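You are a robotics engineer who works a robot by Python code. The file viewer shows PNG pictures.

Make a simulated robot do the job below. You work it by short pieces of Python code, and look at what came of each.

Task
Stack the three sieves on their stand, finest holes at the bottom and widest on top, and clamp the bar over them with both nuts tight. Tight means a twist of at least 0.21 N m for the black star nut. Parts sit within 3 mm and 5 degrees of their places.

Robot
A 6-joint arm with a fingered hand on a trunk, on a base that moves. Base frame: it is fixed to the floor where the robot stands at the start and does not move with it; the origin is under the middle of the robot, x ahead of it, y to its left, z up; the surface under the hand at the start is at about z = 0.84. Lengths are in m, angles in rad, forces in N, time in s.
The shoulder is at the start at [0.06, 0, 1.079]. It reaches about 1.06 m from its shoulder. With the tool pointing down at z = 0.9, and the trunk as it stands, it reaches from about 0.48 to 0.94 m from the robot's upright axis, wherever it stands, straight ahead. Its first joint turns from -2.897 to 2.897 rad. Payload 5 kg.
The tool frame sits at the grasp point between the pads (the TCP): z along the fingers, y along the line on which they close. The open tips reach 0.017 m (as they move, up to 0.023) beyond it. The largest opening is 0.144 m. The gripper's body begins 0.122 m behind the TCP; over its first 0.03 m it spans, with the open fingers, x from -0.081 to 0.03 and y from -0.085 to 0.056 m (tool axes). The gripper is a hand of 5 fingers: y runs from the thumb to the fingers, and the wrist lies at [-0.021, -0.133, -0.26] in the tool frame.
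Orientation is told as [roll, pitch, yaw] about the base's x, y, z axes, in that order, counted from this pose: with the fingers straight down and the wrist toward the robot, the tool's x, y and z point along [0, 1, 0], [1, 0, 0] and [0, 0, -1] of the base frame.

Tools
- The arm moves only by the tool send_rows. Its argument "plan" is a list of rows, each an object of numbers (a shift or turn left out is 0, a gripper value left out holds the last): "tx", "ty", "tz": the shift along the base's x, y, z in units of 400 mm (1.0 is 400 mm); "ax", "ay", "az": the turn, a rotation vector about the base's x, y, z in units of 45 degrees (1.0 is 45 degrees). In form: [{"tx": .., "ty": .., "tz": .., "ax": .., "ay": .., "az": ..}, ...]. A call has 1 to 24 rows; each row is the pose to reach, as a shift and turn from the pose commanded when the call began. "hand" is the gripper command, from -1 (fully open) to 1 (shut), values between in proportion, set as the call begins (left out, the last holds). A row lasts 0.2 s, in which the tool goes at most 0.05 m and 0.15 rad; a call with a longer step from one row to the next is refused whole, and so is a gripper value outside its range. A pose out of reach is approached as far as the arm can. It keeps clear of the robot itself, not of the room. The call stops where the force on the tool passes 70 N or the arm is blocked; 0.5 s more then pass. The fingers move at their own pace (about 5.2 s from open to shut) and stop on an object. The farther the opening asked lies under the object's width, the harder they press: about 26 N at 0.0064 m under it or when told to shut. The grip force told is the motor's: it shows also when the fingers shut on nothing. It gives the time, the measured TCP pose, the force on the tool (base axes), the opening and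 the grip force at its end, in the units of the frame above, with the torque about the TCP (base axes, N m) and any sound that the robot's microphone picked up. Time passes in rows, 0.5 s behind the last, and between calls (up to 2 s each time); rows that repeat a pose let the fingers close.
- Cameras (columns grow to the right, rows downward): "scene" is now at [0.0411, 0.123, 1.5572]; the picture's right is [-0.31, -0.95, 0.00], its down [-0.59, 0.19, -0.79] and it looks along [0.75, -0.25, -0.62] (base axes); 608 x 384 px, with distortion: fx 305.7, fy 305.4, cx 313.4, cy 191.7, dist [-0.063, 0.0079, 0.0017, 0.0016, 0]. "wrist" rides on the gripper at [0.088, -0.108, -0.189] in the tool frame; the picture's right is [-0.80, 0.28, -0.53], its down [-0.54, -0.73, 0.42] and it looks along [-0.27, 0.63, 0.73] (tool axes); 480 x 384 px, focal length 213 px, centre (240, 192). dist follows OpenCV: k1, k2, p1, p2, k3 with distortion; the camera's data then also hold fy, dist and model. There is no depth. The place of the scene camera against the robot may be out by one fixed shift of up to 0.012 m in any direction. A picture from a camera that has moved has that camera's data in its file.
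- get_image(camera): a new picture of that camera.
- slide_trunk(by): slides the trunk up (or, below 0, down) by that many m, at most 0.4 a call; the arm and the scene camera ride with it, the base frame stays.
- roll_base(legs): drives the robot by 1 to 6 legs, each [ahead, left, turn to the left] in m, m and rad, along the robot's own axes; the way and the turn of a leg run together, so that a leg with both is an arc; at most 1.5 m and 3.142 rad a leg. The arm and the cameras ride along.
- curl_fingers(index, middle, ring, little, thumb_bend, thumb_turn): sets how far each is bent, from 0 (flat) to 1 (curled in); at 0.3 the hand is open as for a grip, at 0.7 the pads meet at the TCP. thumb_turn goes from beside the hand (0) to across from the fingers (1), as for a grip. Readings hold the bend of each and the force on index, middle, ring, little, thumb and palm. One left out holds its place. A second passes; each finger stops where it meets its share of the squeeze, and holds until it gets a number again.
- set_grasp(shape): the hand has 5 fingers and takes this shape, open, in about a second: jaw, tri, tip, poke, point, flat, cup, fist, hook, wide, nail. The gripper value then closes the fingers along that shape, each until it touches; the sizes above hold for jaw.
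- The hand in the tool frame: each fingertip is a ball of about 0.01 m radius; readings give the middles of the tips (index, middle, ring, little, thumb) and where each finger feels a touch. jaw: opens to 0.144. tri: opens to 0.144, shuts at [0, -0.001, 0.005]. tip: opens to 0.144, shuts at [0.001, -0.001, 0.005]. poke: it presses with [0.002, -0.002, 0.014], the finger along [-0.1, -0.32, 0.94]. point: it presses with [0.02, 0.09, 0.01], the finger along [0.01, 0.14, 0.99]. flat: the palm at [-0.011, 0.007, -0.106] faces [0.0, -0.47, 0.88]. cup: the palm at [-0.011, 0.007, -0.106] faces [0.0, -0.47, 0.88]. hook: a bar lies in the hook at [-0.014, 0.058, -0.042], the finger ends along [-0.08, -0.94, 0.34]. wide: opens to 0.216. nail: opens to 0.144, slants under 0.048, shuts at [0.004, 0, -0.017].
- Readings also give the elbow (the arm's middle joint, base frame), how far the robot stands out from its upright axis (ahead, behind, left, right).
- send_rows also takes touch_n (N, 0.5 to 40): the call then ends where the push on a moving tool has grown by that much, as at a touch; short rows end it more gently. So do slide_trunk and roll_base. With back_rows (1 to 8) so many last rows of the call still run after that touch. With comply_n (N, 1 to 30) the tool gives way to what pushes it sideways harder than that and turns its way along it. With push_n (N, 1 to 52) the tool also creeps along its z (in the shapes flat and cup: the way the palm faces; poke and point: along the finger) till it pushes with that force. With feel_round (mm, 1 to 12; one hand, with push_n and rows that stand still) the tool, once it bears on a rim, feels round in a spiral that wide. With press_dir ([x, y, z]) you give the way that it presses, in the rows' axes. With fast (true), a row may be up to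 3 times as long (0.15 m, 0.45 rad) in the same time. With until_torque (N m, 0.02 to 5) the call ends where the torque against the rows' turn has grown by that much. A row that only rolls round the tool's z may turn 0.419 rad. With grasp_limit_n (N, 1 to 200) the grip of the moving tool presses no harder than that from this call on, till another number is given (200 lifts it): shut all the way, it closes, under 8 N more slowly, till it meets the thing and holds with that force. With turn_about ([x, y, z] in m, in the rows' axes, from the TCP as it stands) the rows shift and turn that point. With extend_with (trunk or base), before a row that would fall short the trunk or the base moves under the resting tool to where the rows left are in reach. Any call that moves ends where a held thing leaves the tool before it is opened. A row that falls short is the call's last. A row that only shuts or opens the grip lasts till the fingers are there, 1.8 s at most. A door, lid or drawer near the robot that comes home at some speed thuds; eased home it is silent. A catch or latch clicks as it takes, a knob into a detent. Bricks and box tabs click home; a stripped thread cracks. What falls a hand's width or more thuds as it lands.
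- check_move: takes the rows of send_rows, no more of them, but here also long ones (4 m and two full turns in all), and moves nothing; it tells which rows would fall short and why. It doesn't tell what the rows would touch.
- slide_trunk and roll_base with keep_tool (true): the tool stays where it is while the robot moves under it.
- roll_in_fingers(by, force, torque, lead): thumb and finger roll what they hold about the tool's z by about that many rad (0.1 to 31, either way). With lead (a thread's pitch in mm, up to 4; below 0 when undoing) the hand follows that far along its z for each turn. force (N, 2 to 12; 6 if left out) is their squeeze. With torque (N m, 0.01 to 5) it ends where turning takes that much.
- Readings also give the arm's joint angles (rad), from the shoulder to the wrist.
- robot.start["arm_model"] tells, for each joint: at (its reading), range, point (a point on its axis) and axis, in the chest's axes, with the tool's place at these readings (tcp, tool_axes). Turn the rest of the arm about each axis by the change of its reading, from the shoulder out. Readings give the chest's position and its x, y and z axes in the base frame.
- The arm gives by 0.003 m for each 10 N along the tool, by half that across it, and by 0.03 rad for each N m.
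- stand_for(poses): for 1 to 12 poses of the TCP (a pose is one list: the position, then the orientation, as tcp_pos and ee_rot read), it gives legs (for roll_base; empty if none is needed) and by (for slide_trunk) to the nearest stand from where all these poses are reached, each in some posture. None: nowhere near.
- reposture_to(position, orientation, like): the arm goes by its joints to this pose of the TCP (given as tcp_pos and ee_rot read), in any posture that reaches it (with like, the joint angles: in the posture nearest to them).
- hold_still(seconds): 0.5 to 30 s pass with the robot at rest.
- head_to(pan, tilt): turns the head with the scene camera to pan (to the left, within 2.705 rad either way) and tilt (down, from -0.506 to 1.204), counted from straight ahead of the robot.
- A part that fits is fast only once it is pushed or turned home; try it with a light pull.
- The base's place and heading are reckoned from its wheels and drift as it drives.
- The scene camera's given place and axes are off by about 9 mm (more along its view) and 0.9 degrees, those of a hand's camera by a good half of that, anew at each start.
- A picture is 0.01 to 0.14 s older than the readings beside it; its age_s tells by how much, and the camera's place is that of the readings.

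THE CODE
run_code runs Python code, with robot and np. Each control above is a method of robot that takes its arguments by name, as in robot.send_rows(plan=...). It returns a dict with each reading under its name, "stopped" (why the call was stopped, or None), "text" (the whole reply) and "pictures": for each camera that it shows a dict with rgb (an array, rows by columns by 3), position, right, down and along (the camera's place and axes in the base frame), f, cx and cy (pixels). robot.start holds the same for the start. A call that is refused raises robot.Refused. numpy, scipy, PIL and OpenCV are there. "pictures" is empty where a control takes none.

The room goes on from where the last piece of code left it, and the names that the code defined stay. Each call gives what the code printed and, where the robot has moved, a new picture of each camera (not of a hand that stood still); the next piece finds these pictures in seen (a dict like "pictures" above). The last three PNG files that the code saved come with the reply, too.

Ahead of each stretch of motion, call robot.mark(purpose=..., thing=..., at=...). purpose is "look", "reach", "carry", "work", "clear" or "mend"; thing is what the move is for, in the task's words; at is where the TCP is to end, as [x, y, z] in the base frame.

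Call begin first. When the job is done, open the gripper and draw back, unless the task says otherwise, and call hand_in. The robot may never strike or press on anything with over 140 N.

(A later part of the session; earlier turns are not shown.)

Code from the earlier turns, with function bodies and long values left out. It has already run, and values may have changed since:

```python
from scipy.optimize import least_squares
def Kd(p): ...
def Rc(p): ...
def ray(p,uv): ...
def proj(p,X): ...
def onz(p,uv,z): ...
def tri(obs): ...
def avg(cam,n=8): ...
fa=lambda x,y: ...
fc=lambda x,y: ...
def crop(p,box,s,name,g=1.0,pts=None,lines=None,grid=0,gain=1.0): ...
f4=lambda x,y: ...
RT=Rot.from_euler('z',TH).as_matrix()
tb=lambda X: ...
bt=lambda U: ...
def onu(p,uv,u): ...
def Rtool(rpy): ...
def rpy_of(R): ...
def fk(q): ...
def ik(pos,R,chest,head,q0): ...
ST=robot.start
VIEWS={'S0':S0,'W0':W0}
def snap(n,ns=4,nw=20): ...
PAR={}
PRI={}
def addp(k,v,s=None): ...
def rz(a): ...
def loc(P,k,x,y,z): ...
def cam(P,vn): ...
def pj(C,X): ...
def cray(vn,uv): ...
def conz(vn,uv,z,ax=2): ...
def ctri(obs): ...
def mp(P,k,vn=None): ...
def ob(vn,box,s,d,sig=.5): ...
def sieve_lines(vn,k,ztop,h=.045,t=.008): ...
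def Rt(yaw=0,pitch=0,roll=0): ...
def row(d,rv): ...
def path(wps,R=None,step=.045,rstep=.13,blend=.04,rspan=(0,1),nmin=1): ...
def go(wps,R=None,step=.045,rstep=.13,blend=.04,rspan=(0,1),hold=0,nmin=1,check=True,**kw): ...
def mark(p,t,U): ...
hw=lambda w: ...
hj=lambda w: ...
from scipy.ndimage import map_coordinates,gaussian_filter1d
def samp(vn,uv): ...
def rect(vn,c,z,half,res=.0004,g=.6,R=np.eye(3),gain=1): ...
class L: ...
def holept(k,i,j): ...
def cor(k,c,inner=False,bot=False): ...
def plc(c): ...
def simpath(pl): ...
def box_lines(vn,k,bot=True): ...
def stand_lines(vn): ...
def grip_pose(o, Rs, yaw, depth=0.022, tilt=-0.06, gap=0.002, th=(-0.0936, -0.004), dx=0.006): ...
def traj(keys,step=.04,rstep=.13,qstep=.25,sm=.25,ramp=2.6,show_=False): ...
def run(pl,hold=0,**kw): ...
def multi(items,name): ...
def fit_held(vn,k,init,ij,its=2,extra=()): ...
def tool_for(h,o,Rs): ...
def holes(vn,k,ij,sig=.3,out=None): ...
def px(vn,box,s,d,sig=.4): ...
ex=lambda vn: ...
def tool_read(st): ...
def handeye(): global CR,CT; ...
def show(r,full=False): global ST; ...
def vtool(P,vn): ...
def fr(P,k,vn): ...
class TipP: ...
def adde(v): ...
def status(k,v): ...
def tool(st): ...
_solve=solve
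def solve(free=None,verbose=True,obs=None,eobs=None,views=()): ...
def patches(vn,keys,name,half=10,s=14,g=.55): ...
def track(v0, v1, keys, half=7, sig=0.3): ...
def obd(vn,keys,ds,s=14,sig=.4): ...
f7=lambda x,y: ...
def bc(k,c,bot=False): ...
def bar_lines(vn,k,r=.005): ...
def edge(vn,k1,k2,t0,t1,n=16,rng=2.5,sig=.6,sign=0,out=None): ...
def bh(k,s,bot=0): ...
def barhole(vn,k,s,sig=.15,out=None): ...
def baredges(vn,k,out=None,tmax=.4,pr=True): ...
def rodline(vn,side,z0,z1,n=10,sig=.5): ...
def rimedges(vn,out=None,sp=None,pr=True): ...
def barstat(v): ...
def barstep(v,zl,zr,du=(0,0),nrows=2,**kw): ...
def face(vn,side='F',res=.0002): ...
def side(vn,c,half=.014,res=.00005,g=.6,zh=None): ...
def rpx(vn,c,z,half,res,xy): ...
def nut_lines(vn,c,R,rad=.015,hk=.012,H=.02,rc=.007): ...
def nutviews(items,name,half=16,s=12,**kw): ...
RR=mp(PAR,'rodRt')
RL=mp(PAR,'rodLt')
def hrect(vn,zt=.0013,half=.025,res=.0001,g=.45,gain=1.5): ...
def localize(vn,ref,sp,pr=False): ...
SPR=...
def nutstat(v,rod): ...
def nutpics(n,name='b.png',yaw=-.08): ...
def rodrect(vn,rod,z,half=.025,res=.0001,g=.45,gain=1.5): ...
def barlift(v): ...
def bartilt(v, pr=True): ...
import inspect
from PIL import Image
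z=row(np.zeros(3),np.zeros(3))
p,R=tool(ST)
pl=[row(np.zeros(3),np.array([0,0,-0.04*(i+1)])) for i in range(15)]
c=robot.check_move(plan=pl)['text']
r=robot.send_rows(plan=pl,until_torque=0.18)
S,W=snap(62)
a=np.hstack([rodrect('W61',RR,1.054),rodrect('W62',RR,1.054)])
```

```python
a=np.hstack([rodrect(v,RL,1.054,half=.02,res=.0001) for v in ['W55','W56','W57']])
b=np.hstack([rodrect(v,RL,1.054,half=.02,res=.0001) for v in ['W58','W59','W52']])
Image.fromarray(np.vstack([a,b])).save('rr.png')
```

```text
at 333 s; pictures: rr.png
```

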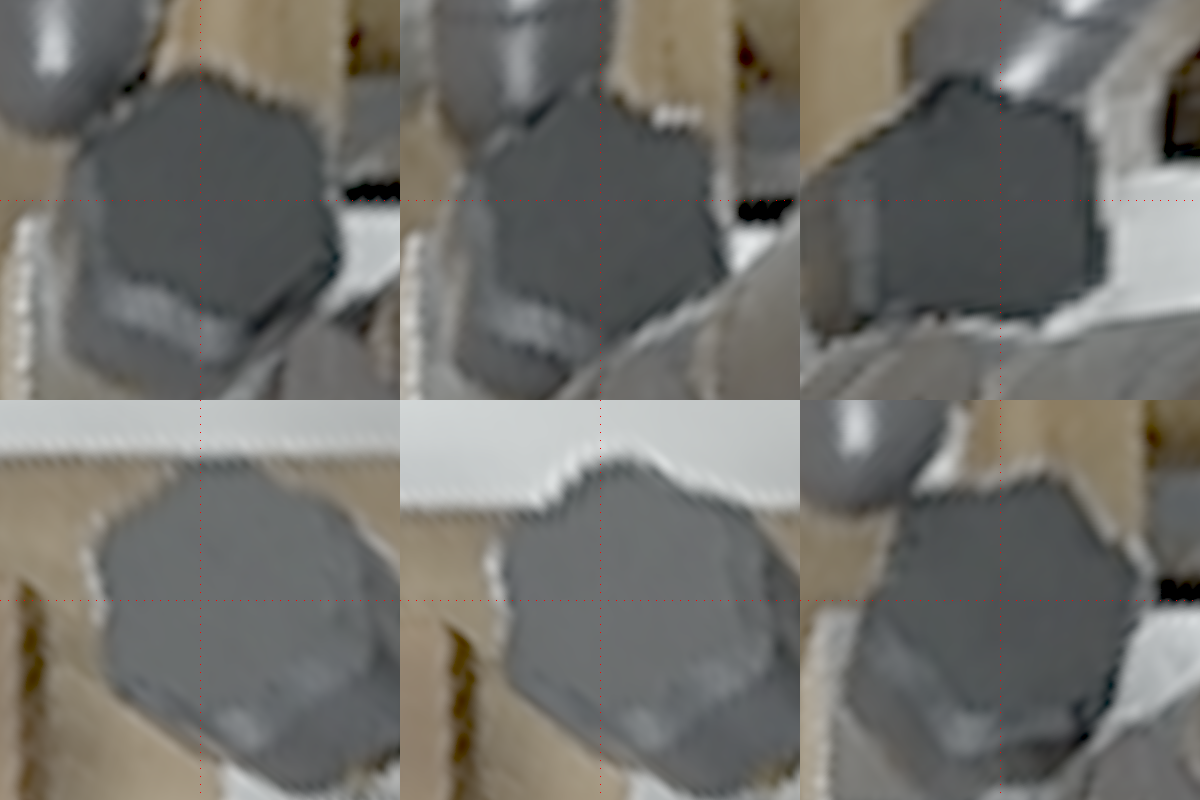

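```python
from scipy.ndimage import gaussian_filter
def shift(va,vb,box,ax=None):
    x0,y0,x1,y1=box;Y,X=np.mgrid[y0:y1:.5,x0:x1:.5]
    A=gaussian_filter(np.log(VIEWS[va]['rgbf'].mean(-1)+8),.5);B=gaussian_filter(np.log(VIEWS[vb]['rgbf'].mean(-1)+8),.5)
    A=A-gaussian_filter(A,2.5);B=B-gaussian_filter(B,2.5)
    from scipy.ndimage import spline_filter
    A=spline_filter(A);B=spline_filter(B)
    def n(a): a=a-a.mean();return a/np.linalg.norm(a)
    def res(d): return np.r_[(n(map_coordinates(A,[Y-d[1]/2,X-d[0]/2],prefilter=False))-n(map_coordinates(B,[Y+d[1]/2,X+d[0]/2],prefilter=False))).ravel(),d*.01]
    s=least_squares(res,[0.01,0.01],diff_step=None);return s.x.round(2),round(1-s.cost,3)
P_={'lab33':(433,212,458,222),'lab27':(429,224,453,234),'lab22':(426,235,450,244),'labpan':(414,245,454,255),'plFL':(389,252,399,263),'plFR':(465,252,476,263),'topFR':(469,206,480,216),'topFL':(414,206,424,215),'topBR':(449,174,460,183),'holes':(425,199,455,210),'barR':(474,191,484,199),'barL':(396,191,404,199),'boardFR':(330,295,345,308),'tabFL':(140,312,155,326),'shelf':(258,42,272,58)}
for k,b in P_.items(): print(k,[shift('S39',v,b) for v in ('S44','S46','S58','S59','S61')])
```

```text
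lab33 [(array([-0.34,  0.04]), np.float64(0.99)), (array([0.65, 0.14]), np.float64(0.946)), (array([-0.45,  0.08]), np.float64(0.975)), (array([-0.45,  0.1 ]), np.float64(0.968)), (array([-0.43,  0.11]), np.float64(0.963))]
lab27 [(array([-0.32,  0.12]), np.float64(0.979)), (array([0.56, 0.27]), np.float64(0.922)), (array([-0.36,  0.19]), np.float64(0.954)), (array([-0.34,  0.18]), np.float64(0.954)), (array([-0.32,  0.16]), np.float64(0.963))]
lab22 [(array([-0.29,  0.08]), np.float64(0.979)), (array([0.42, 0.4 ]), np.float64(0.842)), (array([-0.31,  0.22]), np.float64(0.957)), (array([-0.31,  0.26]), np.float64(0.94)), (array([-0.29,  0.27]), np.float64(0.931))]
labpan [(array([0.02, 0.01]), np.float64(0.998)), (array([0.61, 0.24]), np.float64(0.885)), (array([0.01, 0.02]), np.float64(0.998)), (array([0.02, 0.02]), np.float64(0.998)), (array([0.07, 0.03]), np.float64(0.995))]
plFL [(array([ 0.02, -0.07]), np.float64(0.992)), (array([0.89, 0.17]), np.float64(0.892)), (array([ 0.1 , -0.04]), np.float64(0.952)), (array([ 0.12, -0.03]), np.float64(0.946)), (array([0.08, 0.01]), np.float64(0.931))]
plFR [(array([0.04, 0.01]), np.float64(0.996)), (array([0.57, 0.21]), np.float64(0.97)), (array([0.03, 0.01]), np.float64(0.996)), (array([0.02, 0.01]), np.float64(0.996)), (array([ 3.83, -1.96]), np.float64(-0.03))]
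topFR [(array([-0.38,  0.05]), np.float64(0.972)), (array([0.5 , 0.21]), np.float64(0.958)), (array([-0.66,  0.07]), np.float64(0.986)), (array([-0.62,  0.08]), np.float64(0.985)), (array([4.02, 0.5 ]), np.float64(0.283))]
topFL [(array([-0.45,  0.06]), np.float64(0.99)), (array([0.51, 0.04]), np.float64(0.989)), (array([-0.66,  0.06]), np.float64(0.991)), (array([-0.68,  0.08]), np.float64(0.991)), (array([-0.65,  0.07]), np.float64(0.992))]
topBR [(array([-0.26,  0.13]), np.float64(0.974)), (array([0.85, 0.81]), np.float64(0.966)), (array([-0.49,  0.22]), np.float64(0.967)), (array([-0.45,  0.25]), np.float64(0.965)), (array([-0.48,  0.14]), np.float64(0.979))]
holes [(array([-0.22,  0.12]), np.float64(0.978)), (array([0.58, 0.28]), np.float64(0.96)), (array([-0.37,  0.18]), np.float64(0.972)), (array([-0.35,  0.19]), np.float64(0.97)), (array([-0.35,  0.21]), np.float64(0.965))]
barR [(array([-0.89,  0.65]), np.float64(0.628)), (array([0.9 , 0.38]), np.float64(0.803)), (array([-0.79,  0.72]), np.float64(0.597)), (array([1.15, 0.52]), np.float64(0.682)), (array([3.21, 5.44]), np.float64(0.407))]
barL [(array([ 0.46, -0.17]), np.float64(0.955)), (array([ 1.53, -0.26]), np.float64(0.949)), (array([0.61, 0.4 ]), np.float64(0.92)), (array([0.62, 0.62]), np.float64(0.927)), (array([0.74, 0.58]), np.float64(0.928))]
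boardFR [(array([0.01, 0.  ]), np.float64(0.997)), (array([0.79, 1.25]), np.float64(0.075)), (array([0.04, 0.  ]), np.float64(0.997)), (array([ 0.03, -0.01]), np.float64(0.998)), (array([0.11, 0.01]), np.float64(0.996))]
tabFL [(array([ 0.06, -0.02]), np.float64(0.998)), (array([ 0.6, -0.2]), np.float64(0.994)), (array([ 0.04, -0.01]), np.float64(0.998)), (array([ 0.03, -0.02]), np.float64(0.998)), (array([ 0.07, -0.02]), np.float64(0.998))]
shelf [(array([0.19, 0.03]), np.float64(0.99)), (array([ 1.99, -0.23]), np.float64(0.973)), (array([0.09, 0.04]), np.float64(0.994)), (array([ 0.11, -0.01]), np.float64(0.994)), (array([0.27, 0.01]), np.float64(0.985))]
at 333 s; pictures: none, as the robot has not moved
```

```python
def knobfit(v,rod,z=1.054,pr=True,phi0=None):
    # silhouette fit of a six-lobed prism; returns centre on plane z
    C=cam(PAR,v);th=np.linspace(0,2*np.pi,120,endpoint=False)
    G_=np.log(VIEWS[v]['rgbf'].mean(-1)+6)
    d=C[0][:2]-rod[:2];az=np.arctan2(d[1],d[0])
    def score(p,r0=.0138,r1=.0009,h=.0115):
        r=r0+r1*np.cos(6*(th-p[2]));far=np.cos(th-az)<0;w=np.clip((np.abs(np.cos(th-az))-.25)*4,0,1)
        def P(dr): return np.c_[rod[0]+p[0]+(r+dr)*np.cos(th),rod[1]+p[1]+(r+dr)*np.sin(th),np.where(far,z-.001,z-h)]
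        def I(X): q=pj(C,X);return map_coordinates(G_,[q[:,1],q[:,0]],order=1)
        return (w*np.clip(I(P(.0007))-I(P(-.0007)),0,1.0)).sum()
    best=max(((score([a,b,c]),a,b,c) for a in np.arange(-.004,.0041,.001) for b in np.arange(-.005,.0051,.001) for c in np.arange(0,1.04,.13)))
    from scipy.optimize import minimize
    s=minimize(lambda p:-score([p[0]*1e-3,p[1]*1e-3,p[2]*.2],r0=p[3]*1e-3),[best[1]*1e3+.01,best[2]*1e3+.01,best[3]/.2+.01,13.8],method='Powell').x
    return np.array([rod[0]+s[0]*1e-3,rod[1]+s[1]*1e-3,z]),np.degrees(s[2]*.2)%60,s[3]
KF={}
for nm,rod,vs in(('L',RL,['W51','W52','W53','W55','W56','W57','W58','W59']),('R',RR,['W41','W42','W43','W44','W49','W50','W51','W52','W53','W55','W56','W58','W59'])):
    for v in vs:
        KF[nm,v]=k=knobfit(v,rod);print(nm,v,((k[0]-rod)*1e3)[:2].round(2),round(k[1]),round(k[2],2),'cam',(cam(PAR,v)[0]-k[0]).round(3))
BL=np.array([0.8057,-0.0081,1.0335]);BR=np.array([0.8057,-0.2285,1.0335])
a=np.hstack([rodrect(v,BL,1.0335,half=.012,res=.0001,g=.7,gain=1.3) for v in ['W49','W52','W53','W55','W57','W58']])
b=np.hstack([rodrect(v,BR,1.0335,half=.012,res=.0001,g=.9,gain=1.2) for v in ['W49','W52','W53','W55','W56','W58']])
Image.fromarray(np.vstack([a,b])).save('rr.png')
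```

```text
L W51 [ 4.02 -1.04] 39 13.81 cam [-0.131  0.061  0.186]
L W52 [-0.03 -1.  ] 40 13.27 cam [-0.126  0.061  0.183]
L W53 [-0.13 -1.01] 10 13.44 cam [-0.126  0.06   0.182]
L W55 [-0.37 -1.01] 9 13.36 cam [-0.126  0.06   0.181]
L W56 [-1.56  1.72] 55 13.77 cam [-0.126  0.059  0.18 ]
L W57 [-0.87  1.35] 9 13.32 cam [-0.071  0.121  0.179]
L W58 [ 1. -2.] 4 13.45 cam [-0.128 -0.139  0.192]
L W59 [ 0.91 -2.27] 5 13.36 cam [-0.129 -0.136  0.181]
R W41 [ 3.51 -1.03] 38 13.81 cam [-0.134  0.056  0.186]
R W42 [2.06 0.07] 47 13.28 cam [-0.132  0.055  0.185]
R W43 [-1.67 -0.09] 54 13.75 cam [-0.128  0.055  0.182]
R W44 [ 0.39 -0.89] 52 13.14 cam [-0.11   0.086  0.183]
R W49 [-0.57  0.68] 51 13.38 cam [-0.127  0.254  0.199]
R W50 [-0.81  0.84] 51 13.35 cam [-0.126  0.251  0.194]
R W51 [-0.68  0.51] 50 13.44 cam [-0.127  0.25   0.186]
R W52 [-0.41 -0.75] 51 13.53 cam [-0.127  0.251  0.183]
R W53 [-0.19 -0.57] 52 13.54 cam [-0.127  0.25   0.182]
R W55 [-0.36 -0.61] 52 13.49 cam [-0.126  0.25   0.181]
R W56 [-1.92  0.68] 50 13.53 cam [-0.126  0.251  0.18 ]
R W58 [ 0.41 -0.99] 50 13.38 cam [-0.128  0.05   0.192]
R W59 [ 0.5  -1.16] 49 13.46 cam [-0.13   0.054  0.181]
at 333 s; pictures: rr.png
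```

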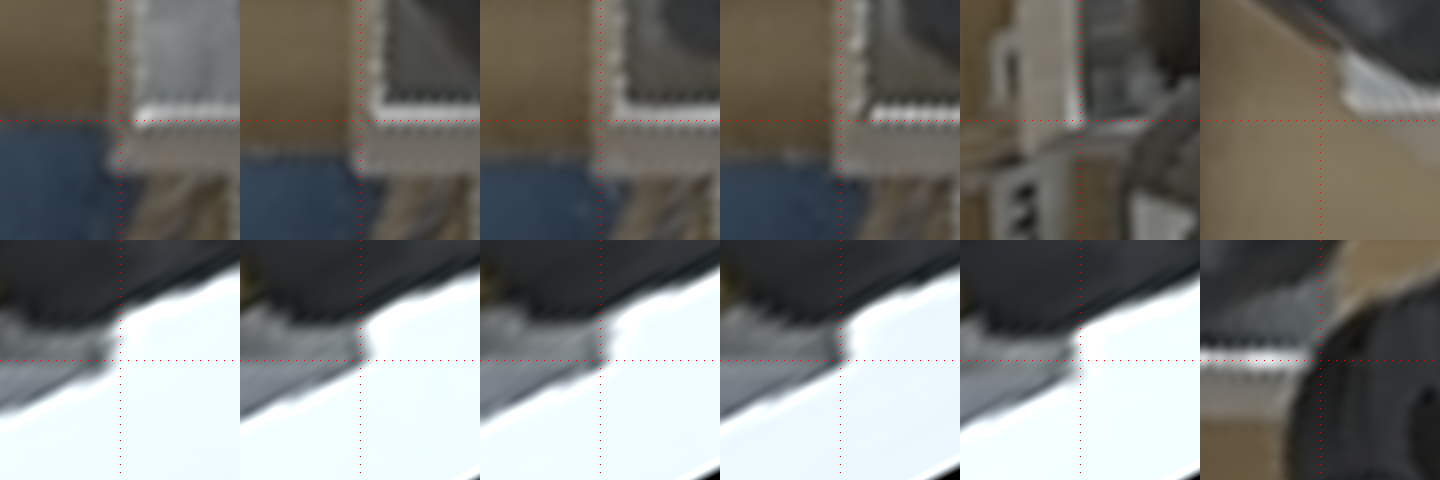

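```python
print(VIEWS['W58']['st']['fingertips'])
keys=[((0.785,-0.226,1.060),None),((0.735,-0.26,1.075),Rt(-0.6,0,0)),((0.69,-0.31,1.08),Rt(0.1,0,0))]
pl=traj(keys,step=.03,show_=True)
print(robot.check_move(plan=pl)['text'])
q,e,Pj=ik(bt(np.array(keys[-1][0])),RT@keys[-1][1],np.array(ST['chest position']),0,np.array(ST['joint angles']))
print(q,[pj(cam(PAR,'S62'),tb(x)[None]).round() for x in Pj])
q,e,Pj=ik(bt(np.array([.818,-.2135,1.053])),RT@Rt(.3,0,0),np.array(ST['chest position']),0,np.array(ST['joint angles']))
print(q,[pj(cam(PAR,'S62'),tb(x)[None]).round() for x in Pj])
```

```text
[[0.0004, 0.0355, 0.0065], [-0.012, -0.0059, -0.0673], [-0.0345, -0.0104, -0.0794], [-0.0514, -0.0119, -0.0868], [0.0001, -0.0361, 0.0042]]
rows 14 ikerr 0.0 shelf 0.086 qmin [ 0.73  0.21  0.    1.39 -0.86  0.72 -1.63] qmax [1.27 0.4  0.   1.66 0.29 1.28 0.79]
[ 0.807 -0.217  1.055] [-0.   -0.01 -1.18]
[ 0.788 -0.225  1.059] [-0.   -0.01 -1.15]
[ 0.773 -0.234  1.064] [-0.   -0.   -1.03]
[ 0.762 -0.242  1.067] [-0.   -0.   -0.91]
[ 0.752 -0.248  1.07 ] [-0.  -0.  -0.8]
[ 0.744 -0.255  1.072] [-0.  -0.  -0.7]
[ 0.737 -0.261  1.074] [-0.  -0.  -0.6]
[ 0.729 -0.267  1.075] [-0.  -0.  -0.5]
[ 0.722 -0.275  1.076] [-0.  -0.  -0.4]
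[ 0.714 -0.283  1.077] [-0.   -0.   -0.28]
[ 0.707 -0.291  1.078] [-0.   -0.   -0.16]
[ 0.699 -0.3    1.079] [-0.   -0.   -0.04]
[ 0.693 -0.307  1.08 ] [-0.   -0.    0.05]
[ 0.69 -0.31  1.08] [-0.   0.   0.1]
every row is in reach
fingertips at the last pose, as now bent (base frame): [[0.575, -0.518, 1.074], [0.548, -0.524, 1.164], [0.541, -0.546, 1.173], [0.536, -0.563, 1.18], [0.533, -0.509, 1.076]]
[ 1.2734  0.4005  0.      1.3879  0.2736  1.2782 -1.6279] [array([[378., 495.]]), array([[400., 478.]]), array([[447., 431.]]), array([[629., 226.]]), array([[674., 161.]]), array([[681., 140.]]), array([[635., 155.]])]
[ 1.0256  0.5402  0.      1.2477  0.2743  1.2452 -1.5733] [array([[378., 495.]]), array([[400., 478.]]), array([[442., 413.]]), array([[560., 200.]]), array([[578., 140.]]), array([[574., 116.]]), array([[543., 131.]])]
at 333 s; pictures: scene, wrist
```

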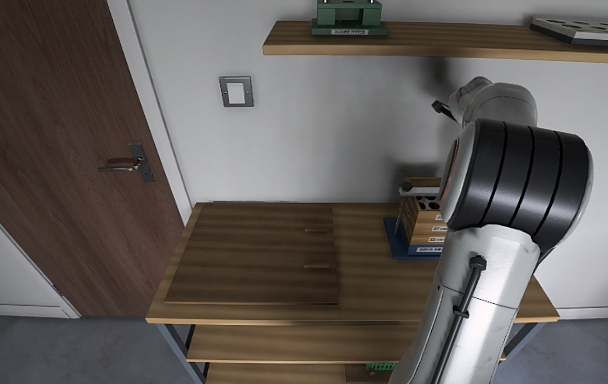

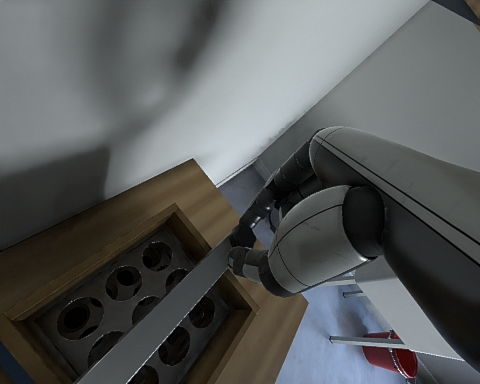

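```python
mark('clear','first star nut',keys[-1][0])
r=robot.send_rows(plan=[z],hand=hj(.05));show(r)
if r['grip_width']>0.042 and max(r['finger forces'])<1:
    pl=traj(keys,step=.03)
    r=run(pl,hand=hj(.10))
    S,W=snap(63,ns=12)
    multi([(S,(380,160,495,270),8,.7)],'s63.png')
    Image.fromarray((255*np.clip(W['rgbf']/255,0,1)**.7).astype(np.uint8)).resize((1440,1152),Image.LANCZOS).save('w63.png')
    for k,b in P_.items(): print(k,[shift('S39',v,b) for v in ('S59','S63')])
```

```text
t 334.7 stop None tcp [ 0.8167 -0.2122  1.0524] rpy [-0.0023 -0.0018 -1.1877] (read [ 0.8161 -0.2111  1.0548] ) F [-0.2 -0.4  0.5] M [0.02 0.05 0.01] w 0.0501 ff 0.1 [0.0, 0.2, 0.0, 0.0, 0.0, 0.1]
   > mean force: [0.5, -0.67, -0.37]
   > joints allow a turn about the tool's z of: [1.222, -2.269]
rows 14 ikerr 0.0 shelf 0.085 qmin [ 0.73  0.21  0.    1.39 -0.86  0.72 -1.63] qmax [1.27 0.4  0.   1.66 0.29 1.28 0.8 ]
t 338.1 stop None tcp [ 0.689  -0.3096  1.0803] rpy [ 0.0009 -0.0057  0.0992] (read [ 0.6895 -0.3095  1.0807] ) F [-0.5  0.5 -0.2] M [-0.01  0.02 -0.01] w 0.0995 ff 0.0 [0.1, 0.0, 0.0, 0.1, 0.1, 0.0]
   > joints allow a turn about the tool's z of: [2.967, -1.047]
lab33 [(array([-0.45,  0.1 ]), np.float64(0.968)), (array([-0.7 ,  0.04]), np.float64(0.987))]
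lab27 [(array([-0.34,  0.18]), np.float64(0.954)), (array([-0.52,  0.14]), np.float64(0.974))]
lab22 [(array([-0.31,  0.26]), np.float64(0.94)), (array([-0.4 ,  0.07]), np.float64(0.981))]
labpan [(array([0.02, 0.02]), np.float64(0.998)), (array([-0.12, -0.04]), np.float64(0.988))]
plFL [(array([ 0.12, -0.03]), np.float64(0.946)), (array([ 0.03, -0.07]), np.float64(0.952))]
plFR [(array([0.02, 0.01]), np.float64(0.996)), (array([0.04, 0.01]), np.float64(0.994))]
topFR [(array([-0.62,  0.08]), np.float64(0.985)), (array([-0.73,  0.03]), np.float64(0.953))]
topFL [(array([-0.68,  0.08]), np.float64(0.991)), (array([-0.77,  0.2 ]), np.float64(0.984))]
topBR [(array([-0.45,  0.25]), np.float64(0.965)), (array([-0.59,  0.27]), np.float64(0.968))]
holes [(array([-0.35,  0.19]), np.float64(0.97)), (array([-0.52,  0.14]), np.float64(0.974))]
barR [(array([1.15, 0.52]), np.float64(0.682)), (array([0.03, 0.01]), np.float64(0.906))]
barL [(array([0.62, 0.62]), np.float64(0.927)), (array([0.16, 0.12]), np.float64(0.926))]
boardFR [(array([ 0.03, -0.01]), np.float64(0.998)), (array([-0.03, -0.12]), np.float64(0.98))]
tabFL [(array([ 0.03, -0.02]), np.float64(0.998)), (array([ 0.06, -0.1 ]), np.float64(0.997))]
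shelf [(array([ 0.11, -0.01]), np.float64(0.994)), (array([-0.03,  0.14]), np.float64(0.988))]
at 338 s; pictures: scene, wrist, s63.png, w63.png
```

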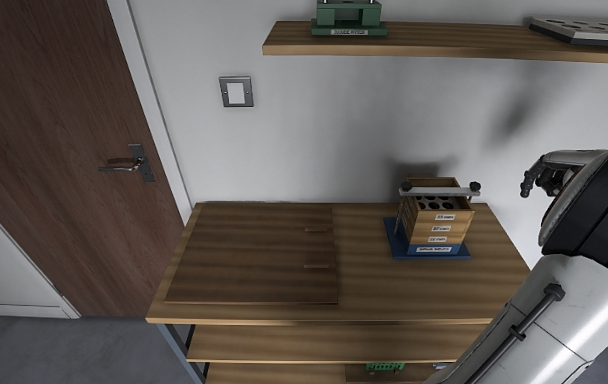

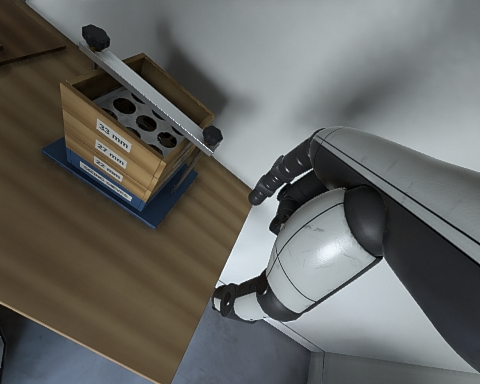

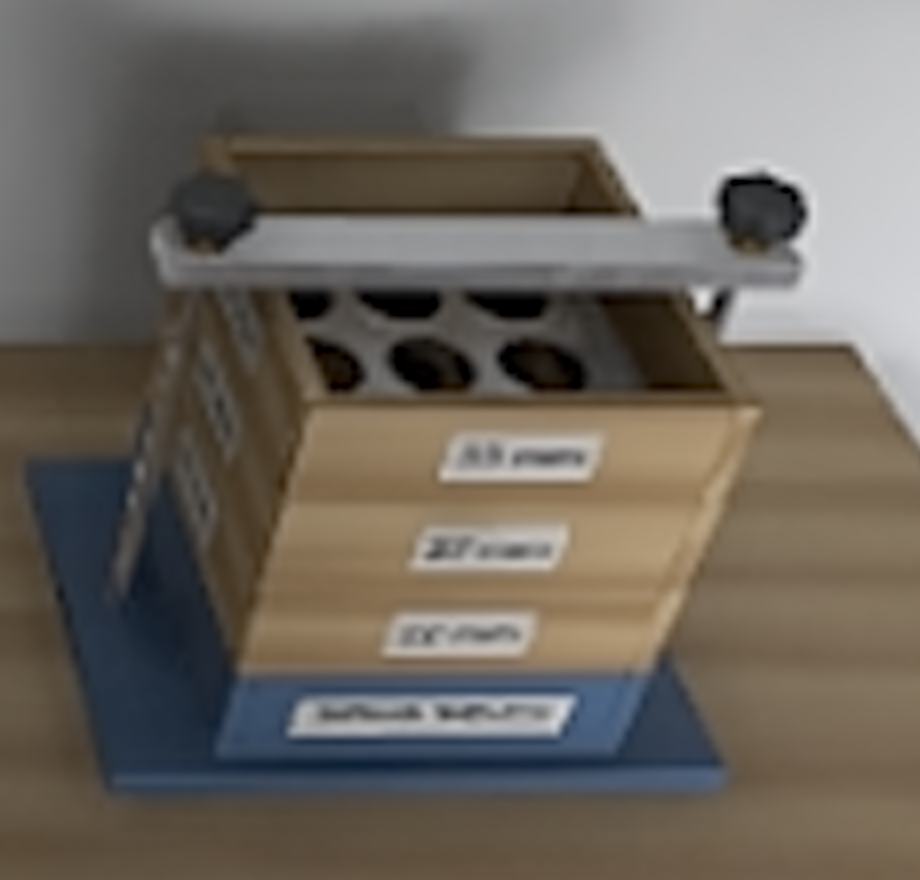

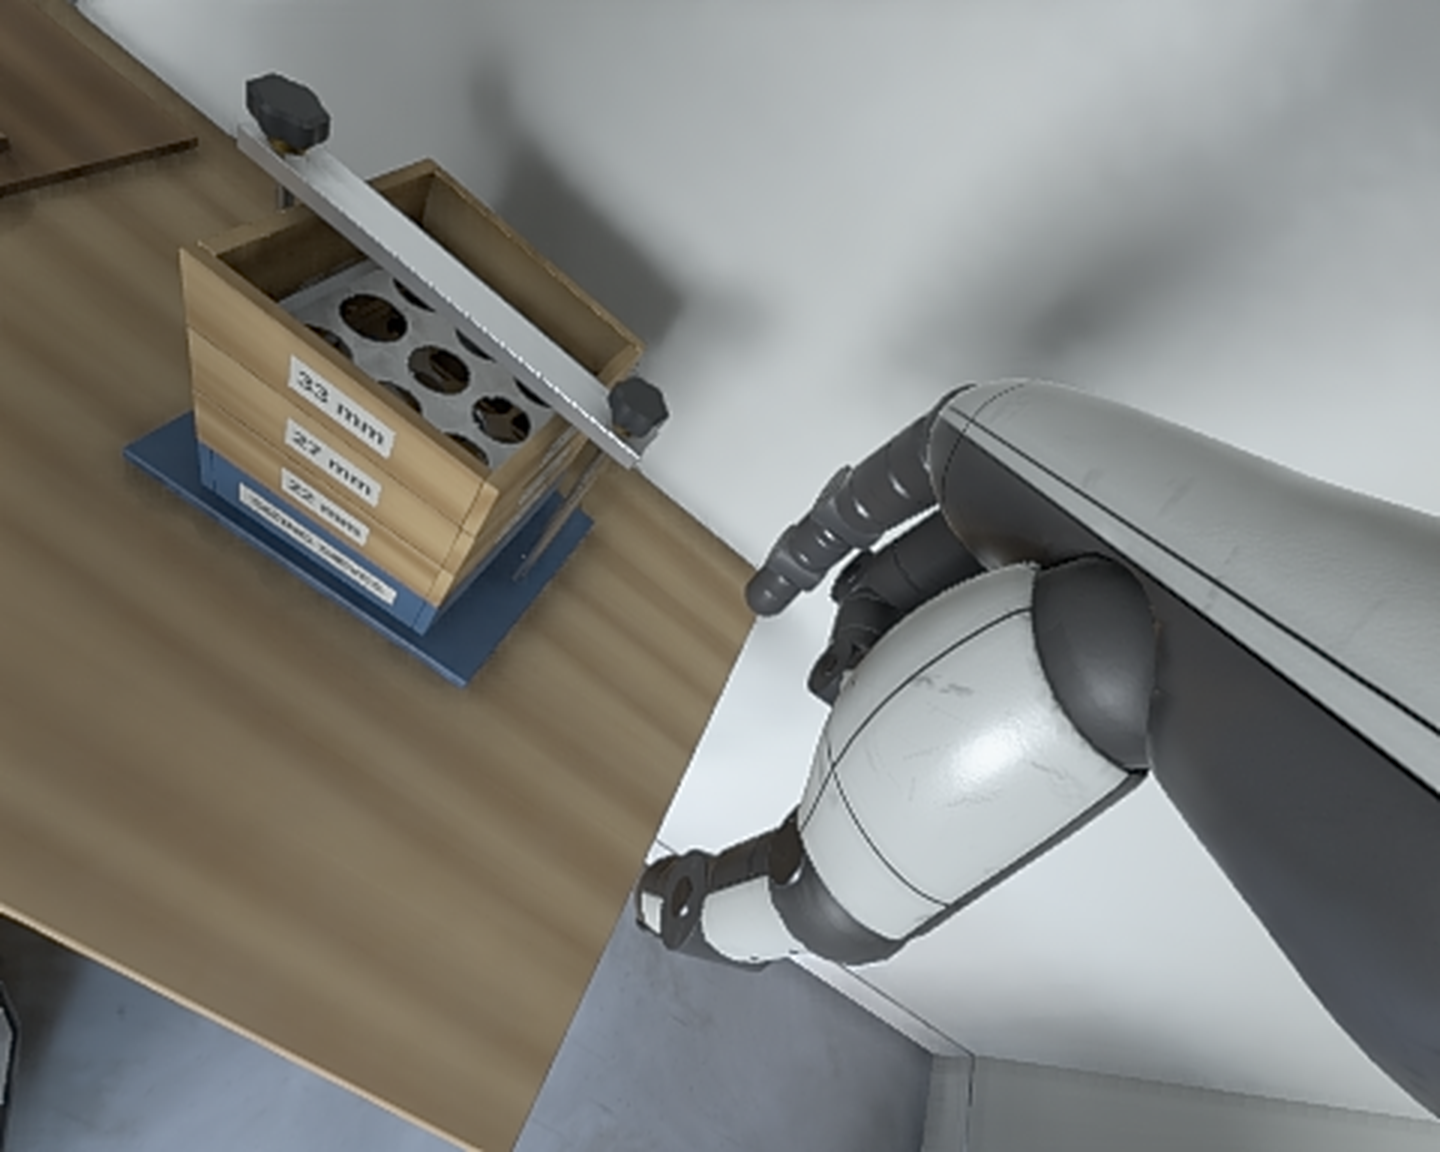

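```python
def edgepts(v,A,B,t0,t1,rng=2.0,nseg=3):
    C=cam(PAR,v);out=[];s=np.arange(-rng-1,rng+1.01,.1)
    for i in range(nseg):
        t=np.linspace(t0+(t1-t0)*i/nseg,t0+(t1-t0)*(i+1)/nseg,21);q=pj(C,A+t[:,None]*(B-A));d=q[-1]-q[0];d/=np.linalg.norm(d);n=np.array([-d[1],d[0]])
        I=samp(v,q[:,None]+s[None,:,None]*n).mean(0);g=np.linalg.norm(gaussian_filter1d(I,5,axis=0,order=1),axis=1);g[np.abs(s)>rng]=0
        out.append((t[10],q[10]+s[g.argmax()]*n,n,g.max()*10,s[g.argmax()]))
    return out
def M_(n,v): return mp(PAR,n,v)
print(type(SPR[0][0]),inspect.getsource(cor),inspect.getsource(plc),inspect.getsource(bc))
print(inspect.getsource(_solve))
a=face('W63');b=face('S63');Image.fromarray(np.hstack([a,b])).save('face.png')
```

```text
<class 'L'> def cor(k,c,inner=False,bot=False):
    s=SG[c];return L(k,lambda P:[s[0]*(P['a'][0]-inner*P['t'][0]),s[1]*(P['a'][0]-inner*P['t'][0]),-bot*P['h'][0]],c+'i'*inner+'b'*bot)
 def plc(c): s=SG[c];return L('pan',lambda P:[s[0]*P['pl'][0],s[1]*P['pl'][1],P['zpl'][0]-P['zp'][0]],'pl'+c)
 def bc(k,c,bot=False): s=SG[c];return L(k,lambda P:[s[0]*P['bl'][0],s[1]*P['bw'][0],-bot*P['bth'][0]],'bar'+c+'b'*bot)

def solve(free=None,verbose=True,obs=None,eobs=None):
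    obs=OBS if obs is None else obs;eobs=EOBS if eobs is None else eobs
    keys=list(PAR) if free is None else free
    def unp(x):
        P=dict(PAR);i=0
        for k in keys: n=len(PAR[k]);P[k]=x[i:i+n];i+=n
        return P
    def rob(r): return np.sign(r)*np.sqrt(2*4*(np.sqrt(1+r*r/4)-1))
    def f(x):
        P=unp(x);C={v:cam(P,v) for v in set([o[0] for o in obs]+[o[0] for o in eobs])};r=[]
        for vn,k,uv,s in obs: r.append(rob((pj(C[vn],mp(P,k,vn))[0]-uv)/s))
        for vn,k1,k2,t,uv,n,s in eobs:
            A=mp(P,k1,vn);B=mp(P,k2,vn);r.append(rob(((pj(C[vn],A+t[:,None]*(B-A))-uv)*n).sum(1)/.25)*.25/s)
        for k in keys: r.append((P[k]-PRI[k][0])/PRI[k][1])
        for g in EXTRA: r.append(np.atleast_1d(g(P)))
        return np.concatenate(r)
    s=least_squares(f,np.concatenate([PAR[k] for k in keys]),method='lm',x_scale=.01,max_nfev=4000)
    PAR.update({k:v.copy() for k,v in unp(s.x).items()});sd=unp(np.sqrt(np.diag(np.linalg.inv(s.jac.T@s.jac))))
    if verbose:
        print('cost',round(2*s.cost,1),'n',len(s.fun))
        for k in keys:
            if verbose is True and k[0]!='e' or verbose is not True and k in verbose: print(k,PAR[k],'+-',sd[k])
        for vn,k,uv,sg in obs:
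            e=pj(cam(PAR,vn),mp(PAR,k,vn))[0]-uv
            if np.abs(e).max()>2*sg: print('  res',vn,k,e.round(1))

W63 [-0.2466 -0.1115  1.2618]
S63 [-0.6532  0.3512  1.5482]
at 338 s; pictures: face.png
```

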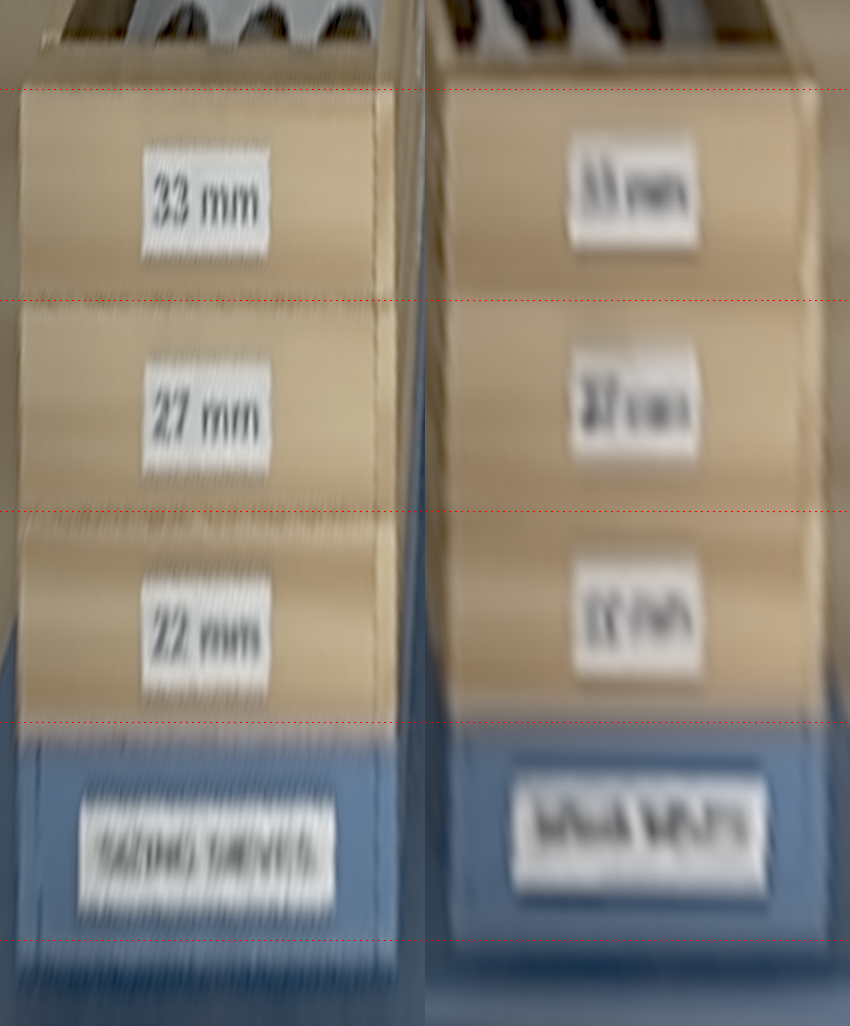

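```python
addp_src=inspect.getsource(addp);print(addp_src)
PAR['Pfin']=PAR['P32b'].copy()+[-.0005,.0015,0,0,0,0];PRI['Pfin']=(PAR['Pfin'].copy(),np.array([.005,.005,.001,.01,.01,.03]))
PAR['Pbf']=PAR['Pbar'].copy();PRI['Pbf']=(PAR['Pbf'].copy(),np.array([.0006,.0006,.001,.01,.01,.01]))
adde('W63');adde('S63');adde('W61')
T='Pfin'
specs={'W63':[(cor(T,'FL',True),cor(T,'FR',True),.05,.95),(cor(T,'BL'),cor(T,'BR'),.05,.95),(cor(T,'FL'),cor(T,'BL'),.7,.97),(cor(T,'FL',True),cor(T,'BL',True),.03,.35),(cor(T,'FL'),cor(T,'FL',bot=True),.1,.9),(plc('FL'),plc('BL'),.03,.25),(plc('FL'),plc('FR'),.05,.95),(plc('FR'),plc('BR'),.05,.95),(cor('pan','FL'),cor('pan','FL',bot=True),.1,.9),(cor('pan','FR'),cor('pan','FR',bot=True),.1,.9)],
'S63':[(cor(T,'BL'),cor(T,'BR'),.05,.95),(cor(T,'FL'),cor(T,'FR'),.05,.95),(cor(T,'FR'),cor(T,'BR'),.75,.97),(cor(T,'FL'),cor(T,'FL',bot=True),.1,.9),(cor(T,'FR'),cor(T,'FR',bot=True),.1,.9),(plc('FL'),plc('BL'),.05,.95),(plc('FL'),plc('FR'),.05,.95),(plc('FR'),plc('BR'),.03,.3),(plc('BL'),plc('BR'),.02,.15),(cor('pan','FL'),cor('pan','FL',bot=True),.1,.9),(cor('pan','FR'),cor('pan','FR',bot=True),.1,.9)]}
for it in range(2):
    eo=[]
    for v,sp in specs.items():
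        for a,b,t0,t1 in sp:
            for t,uv,n,g,e in edgepts(v,mp(PAR,a,v),mp(PAR,b,v),t0,t1,rng=1.8 if it==0 else 1.0,nseg=2):
                eo.append((v,a,b,np.array([t]),uv[None],n[None],.2))
    _solve(['eW63','eS63','Pfin'],['Pfin'],[],eo)
print('top sieve - pan (mm)',((PAR['Pfin'][:2]-PAR['pan'][:2])*1e3).round(2),'turn deg',np.degrees(PAR['Pfin'][3:]-[0,0,PAR['pan'][2]]).round(2))
for nm,rod in(('L',RL),('R',RR)):
    k=knobfit('W63',rod);print(nm,((k[0]-rod)*1e3)[:2].round(2),round(k[1]))
multi([(VIEWS['W63'],(70,15,125,70),12,.55),(VIEWS['W63'],(185,112,240,167),12,.55)],'w63z.png')
```

```text
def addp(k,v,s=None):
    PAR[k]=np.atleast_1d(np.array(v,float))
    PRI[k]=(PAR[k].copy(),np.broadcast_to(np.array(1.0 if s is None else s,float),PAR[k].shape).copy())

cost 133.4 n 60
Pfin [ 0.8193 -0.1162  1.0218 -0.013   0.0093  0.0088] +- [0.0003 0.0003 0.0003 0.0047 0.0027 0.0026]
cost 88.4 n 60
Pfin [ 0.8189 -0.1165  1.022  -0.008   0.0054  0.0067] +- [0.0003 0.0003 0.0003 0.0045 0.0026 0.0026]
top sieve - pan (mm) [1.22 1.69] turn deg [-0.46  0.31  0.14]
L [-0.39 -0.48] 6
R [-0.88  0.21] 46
at 338 s; pictures: w63z.png
```

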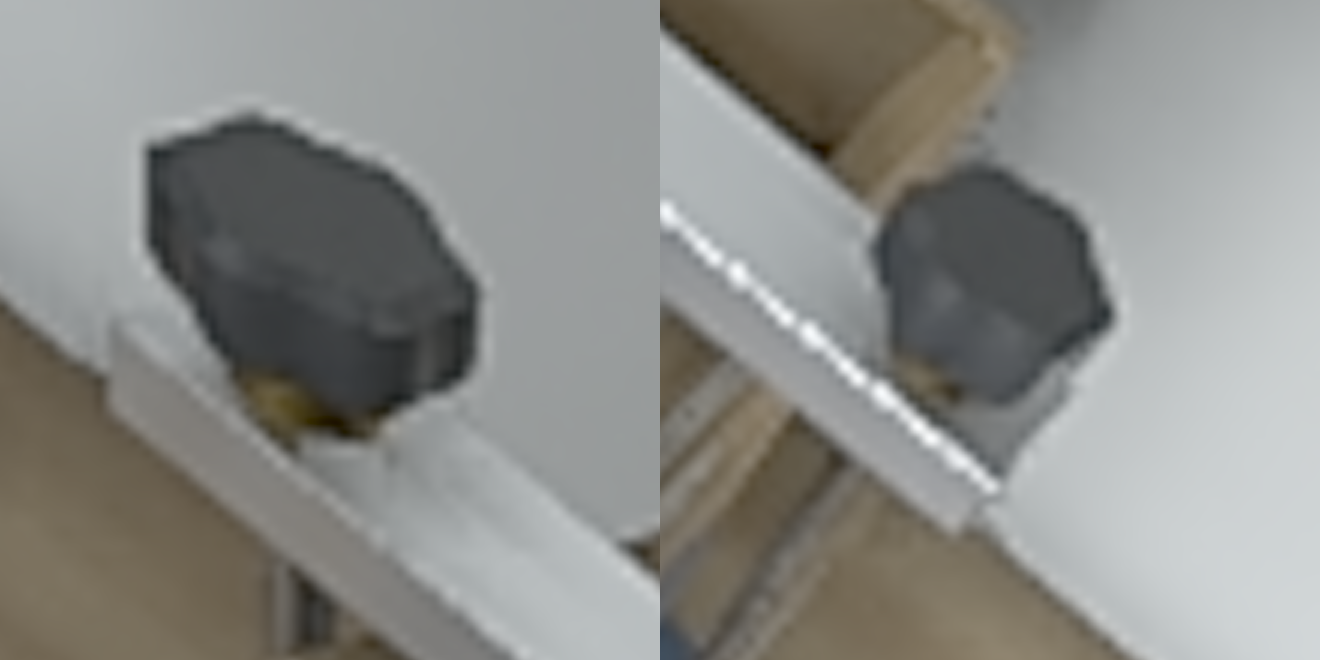

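Request:
hand_in()

```text
Handed in.
```

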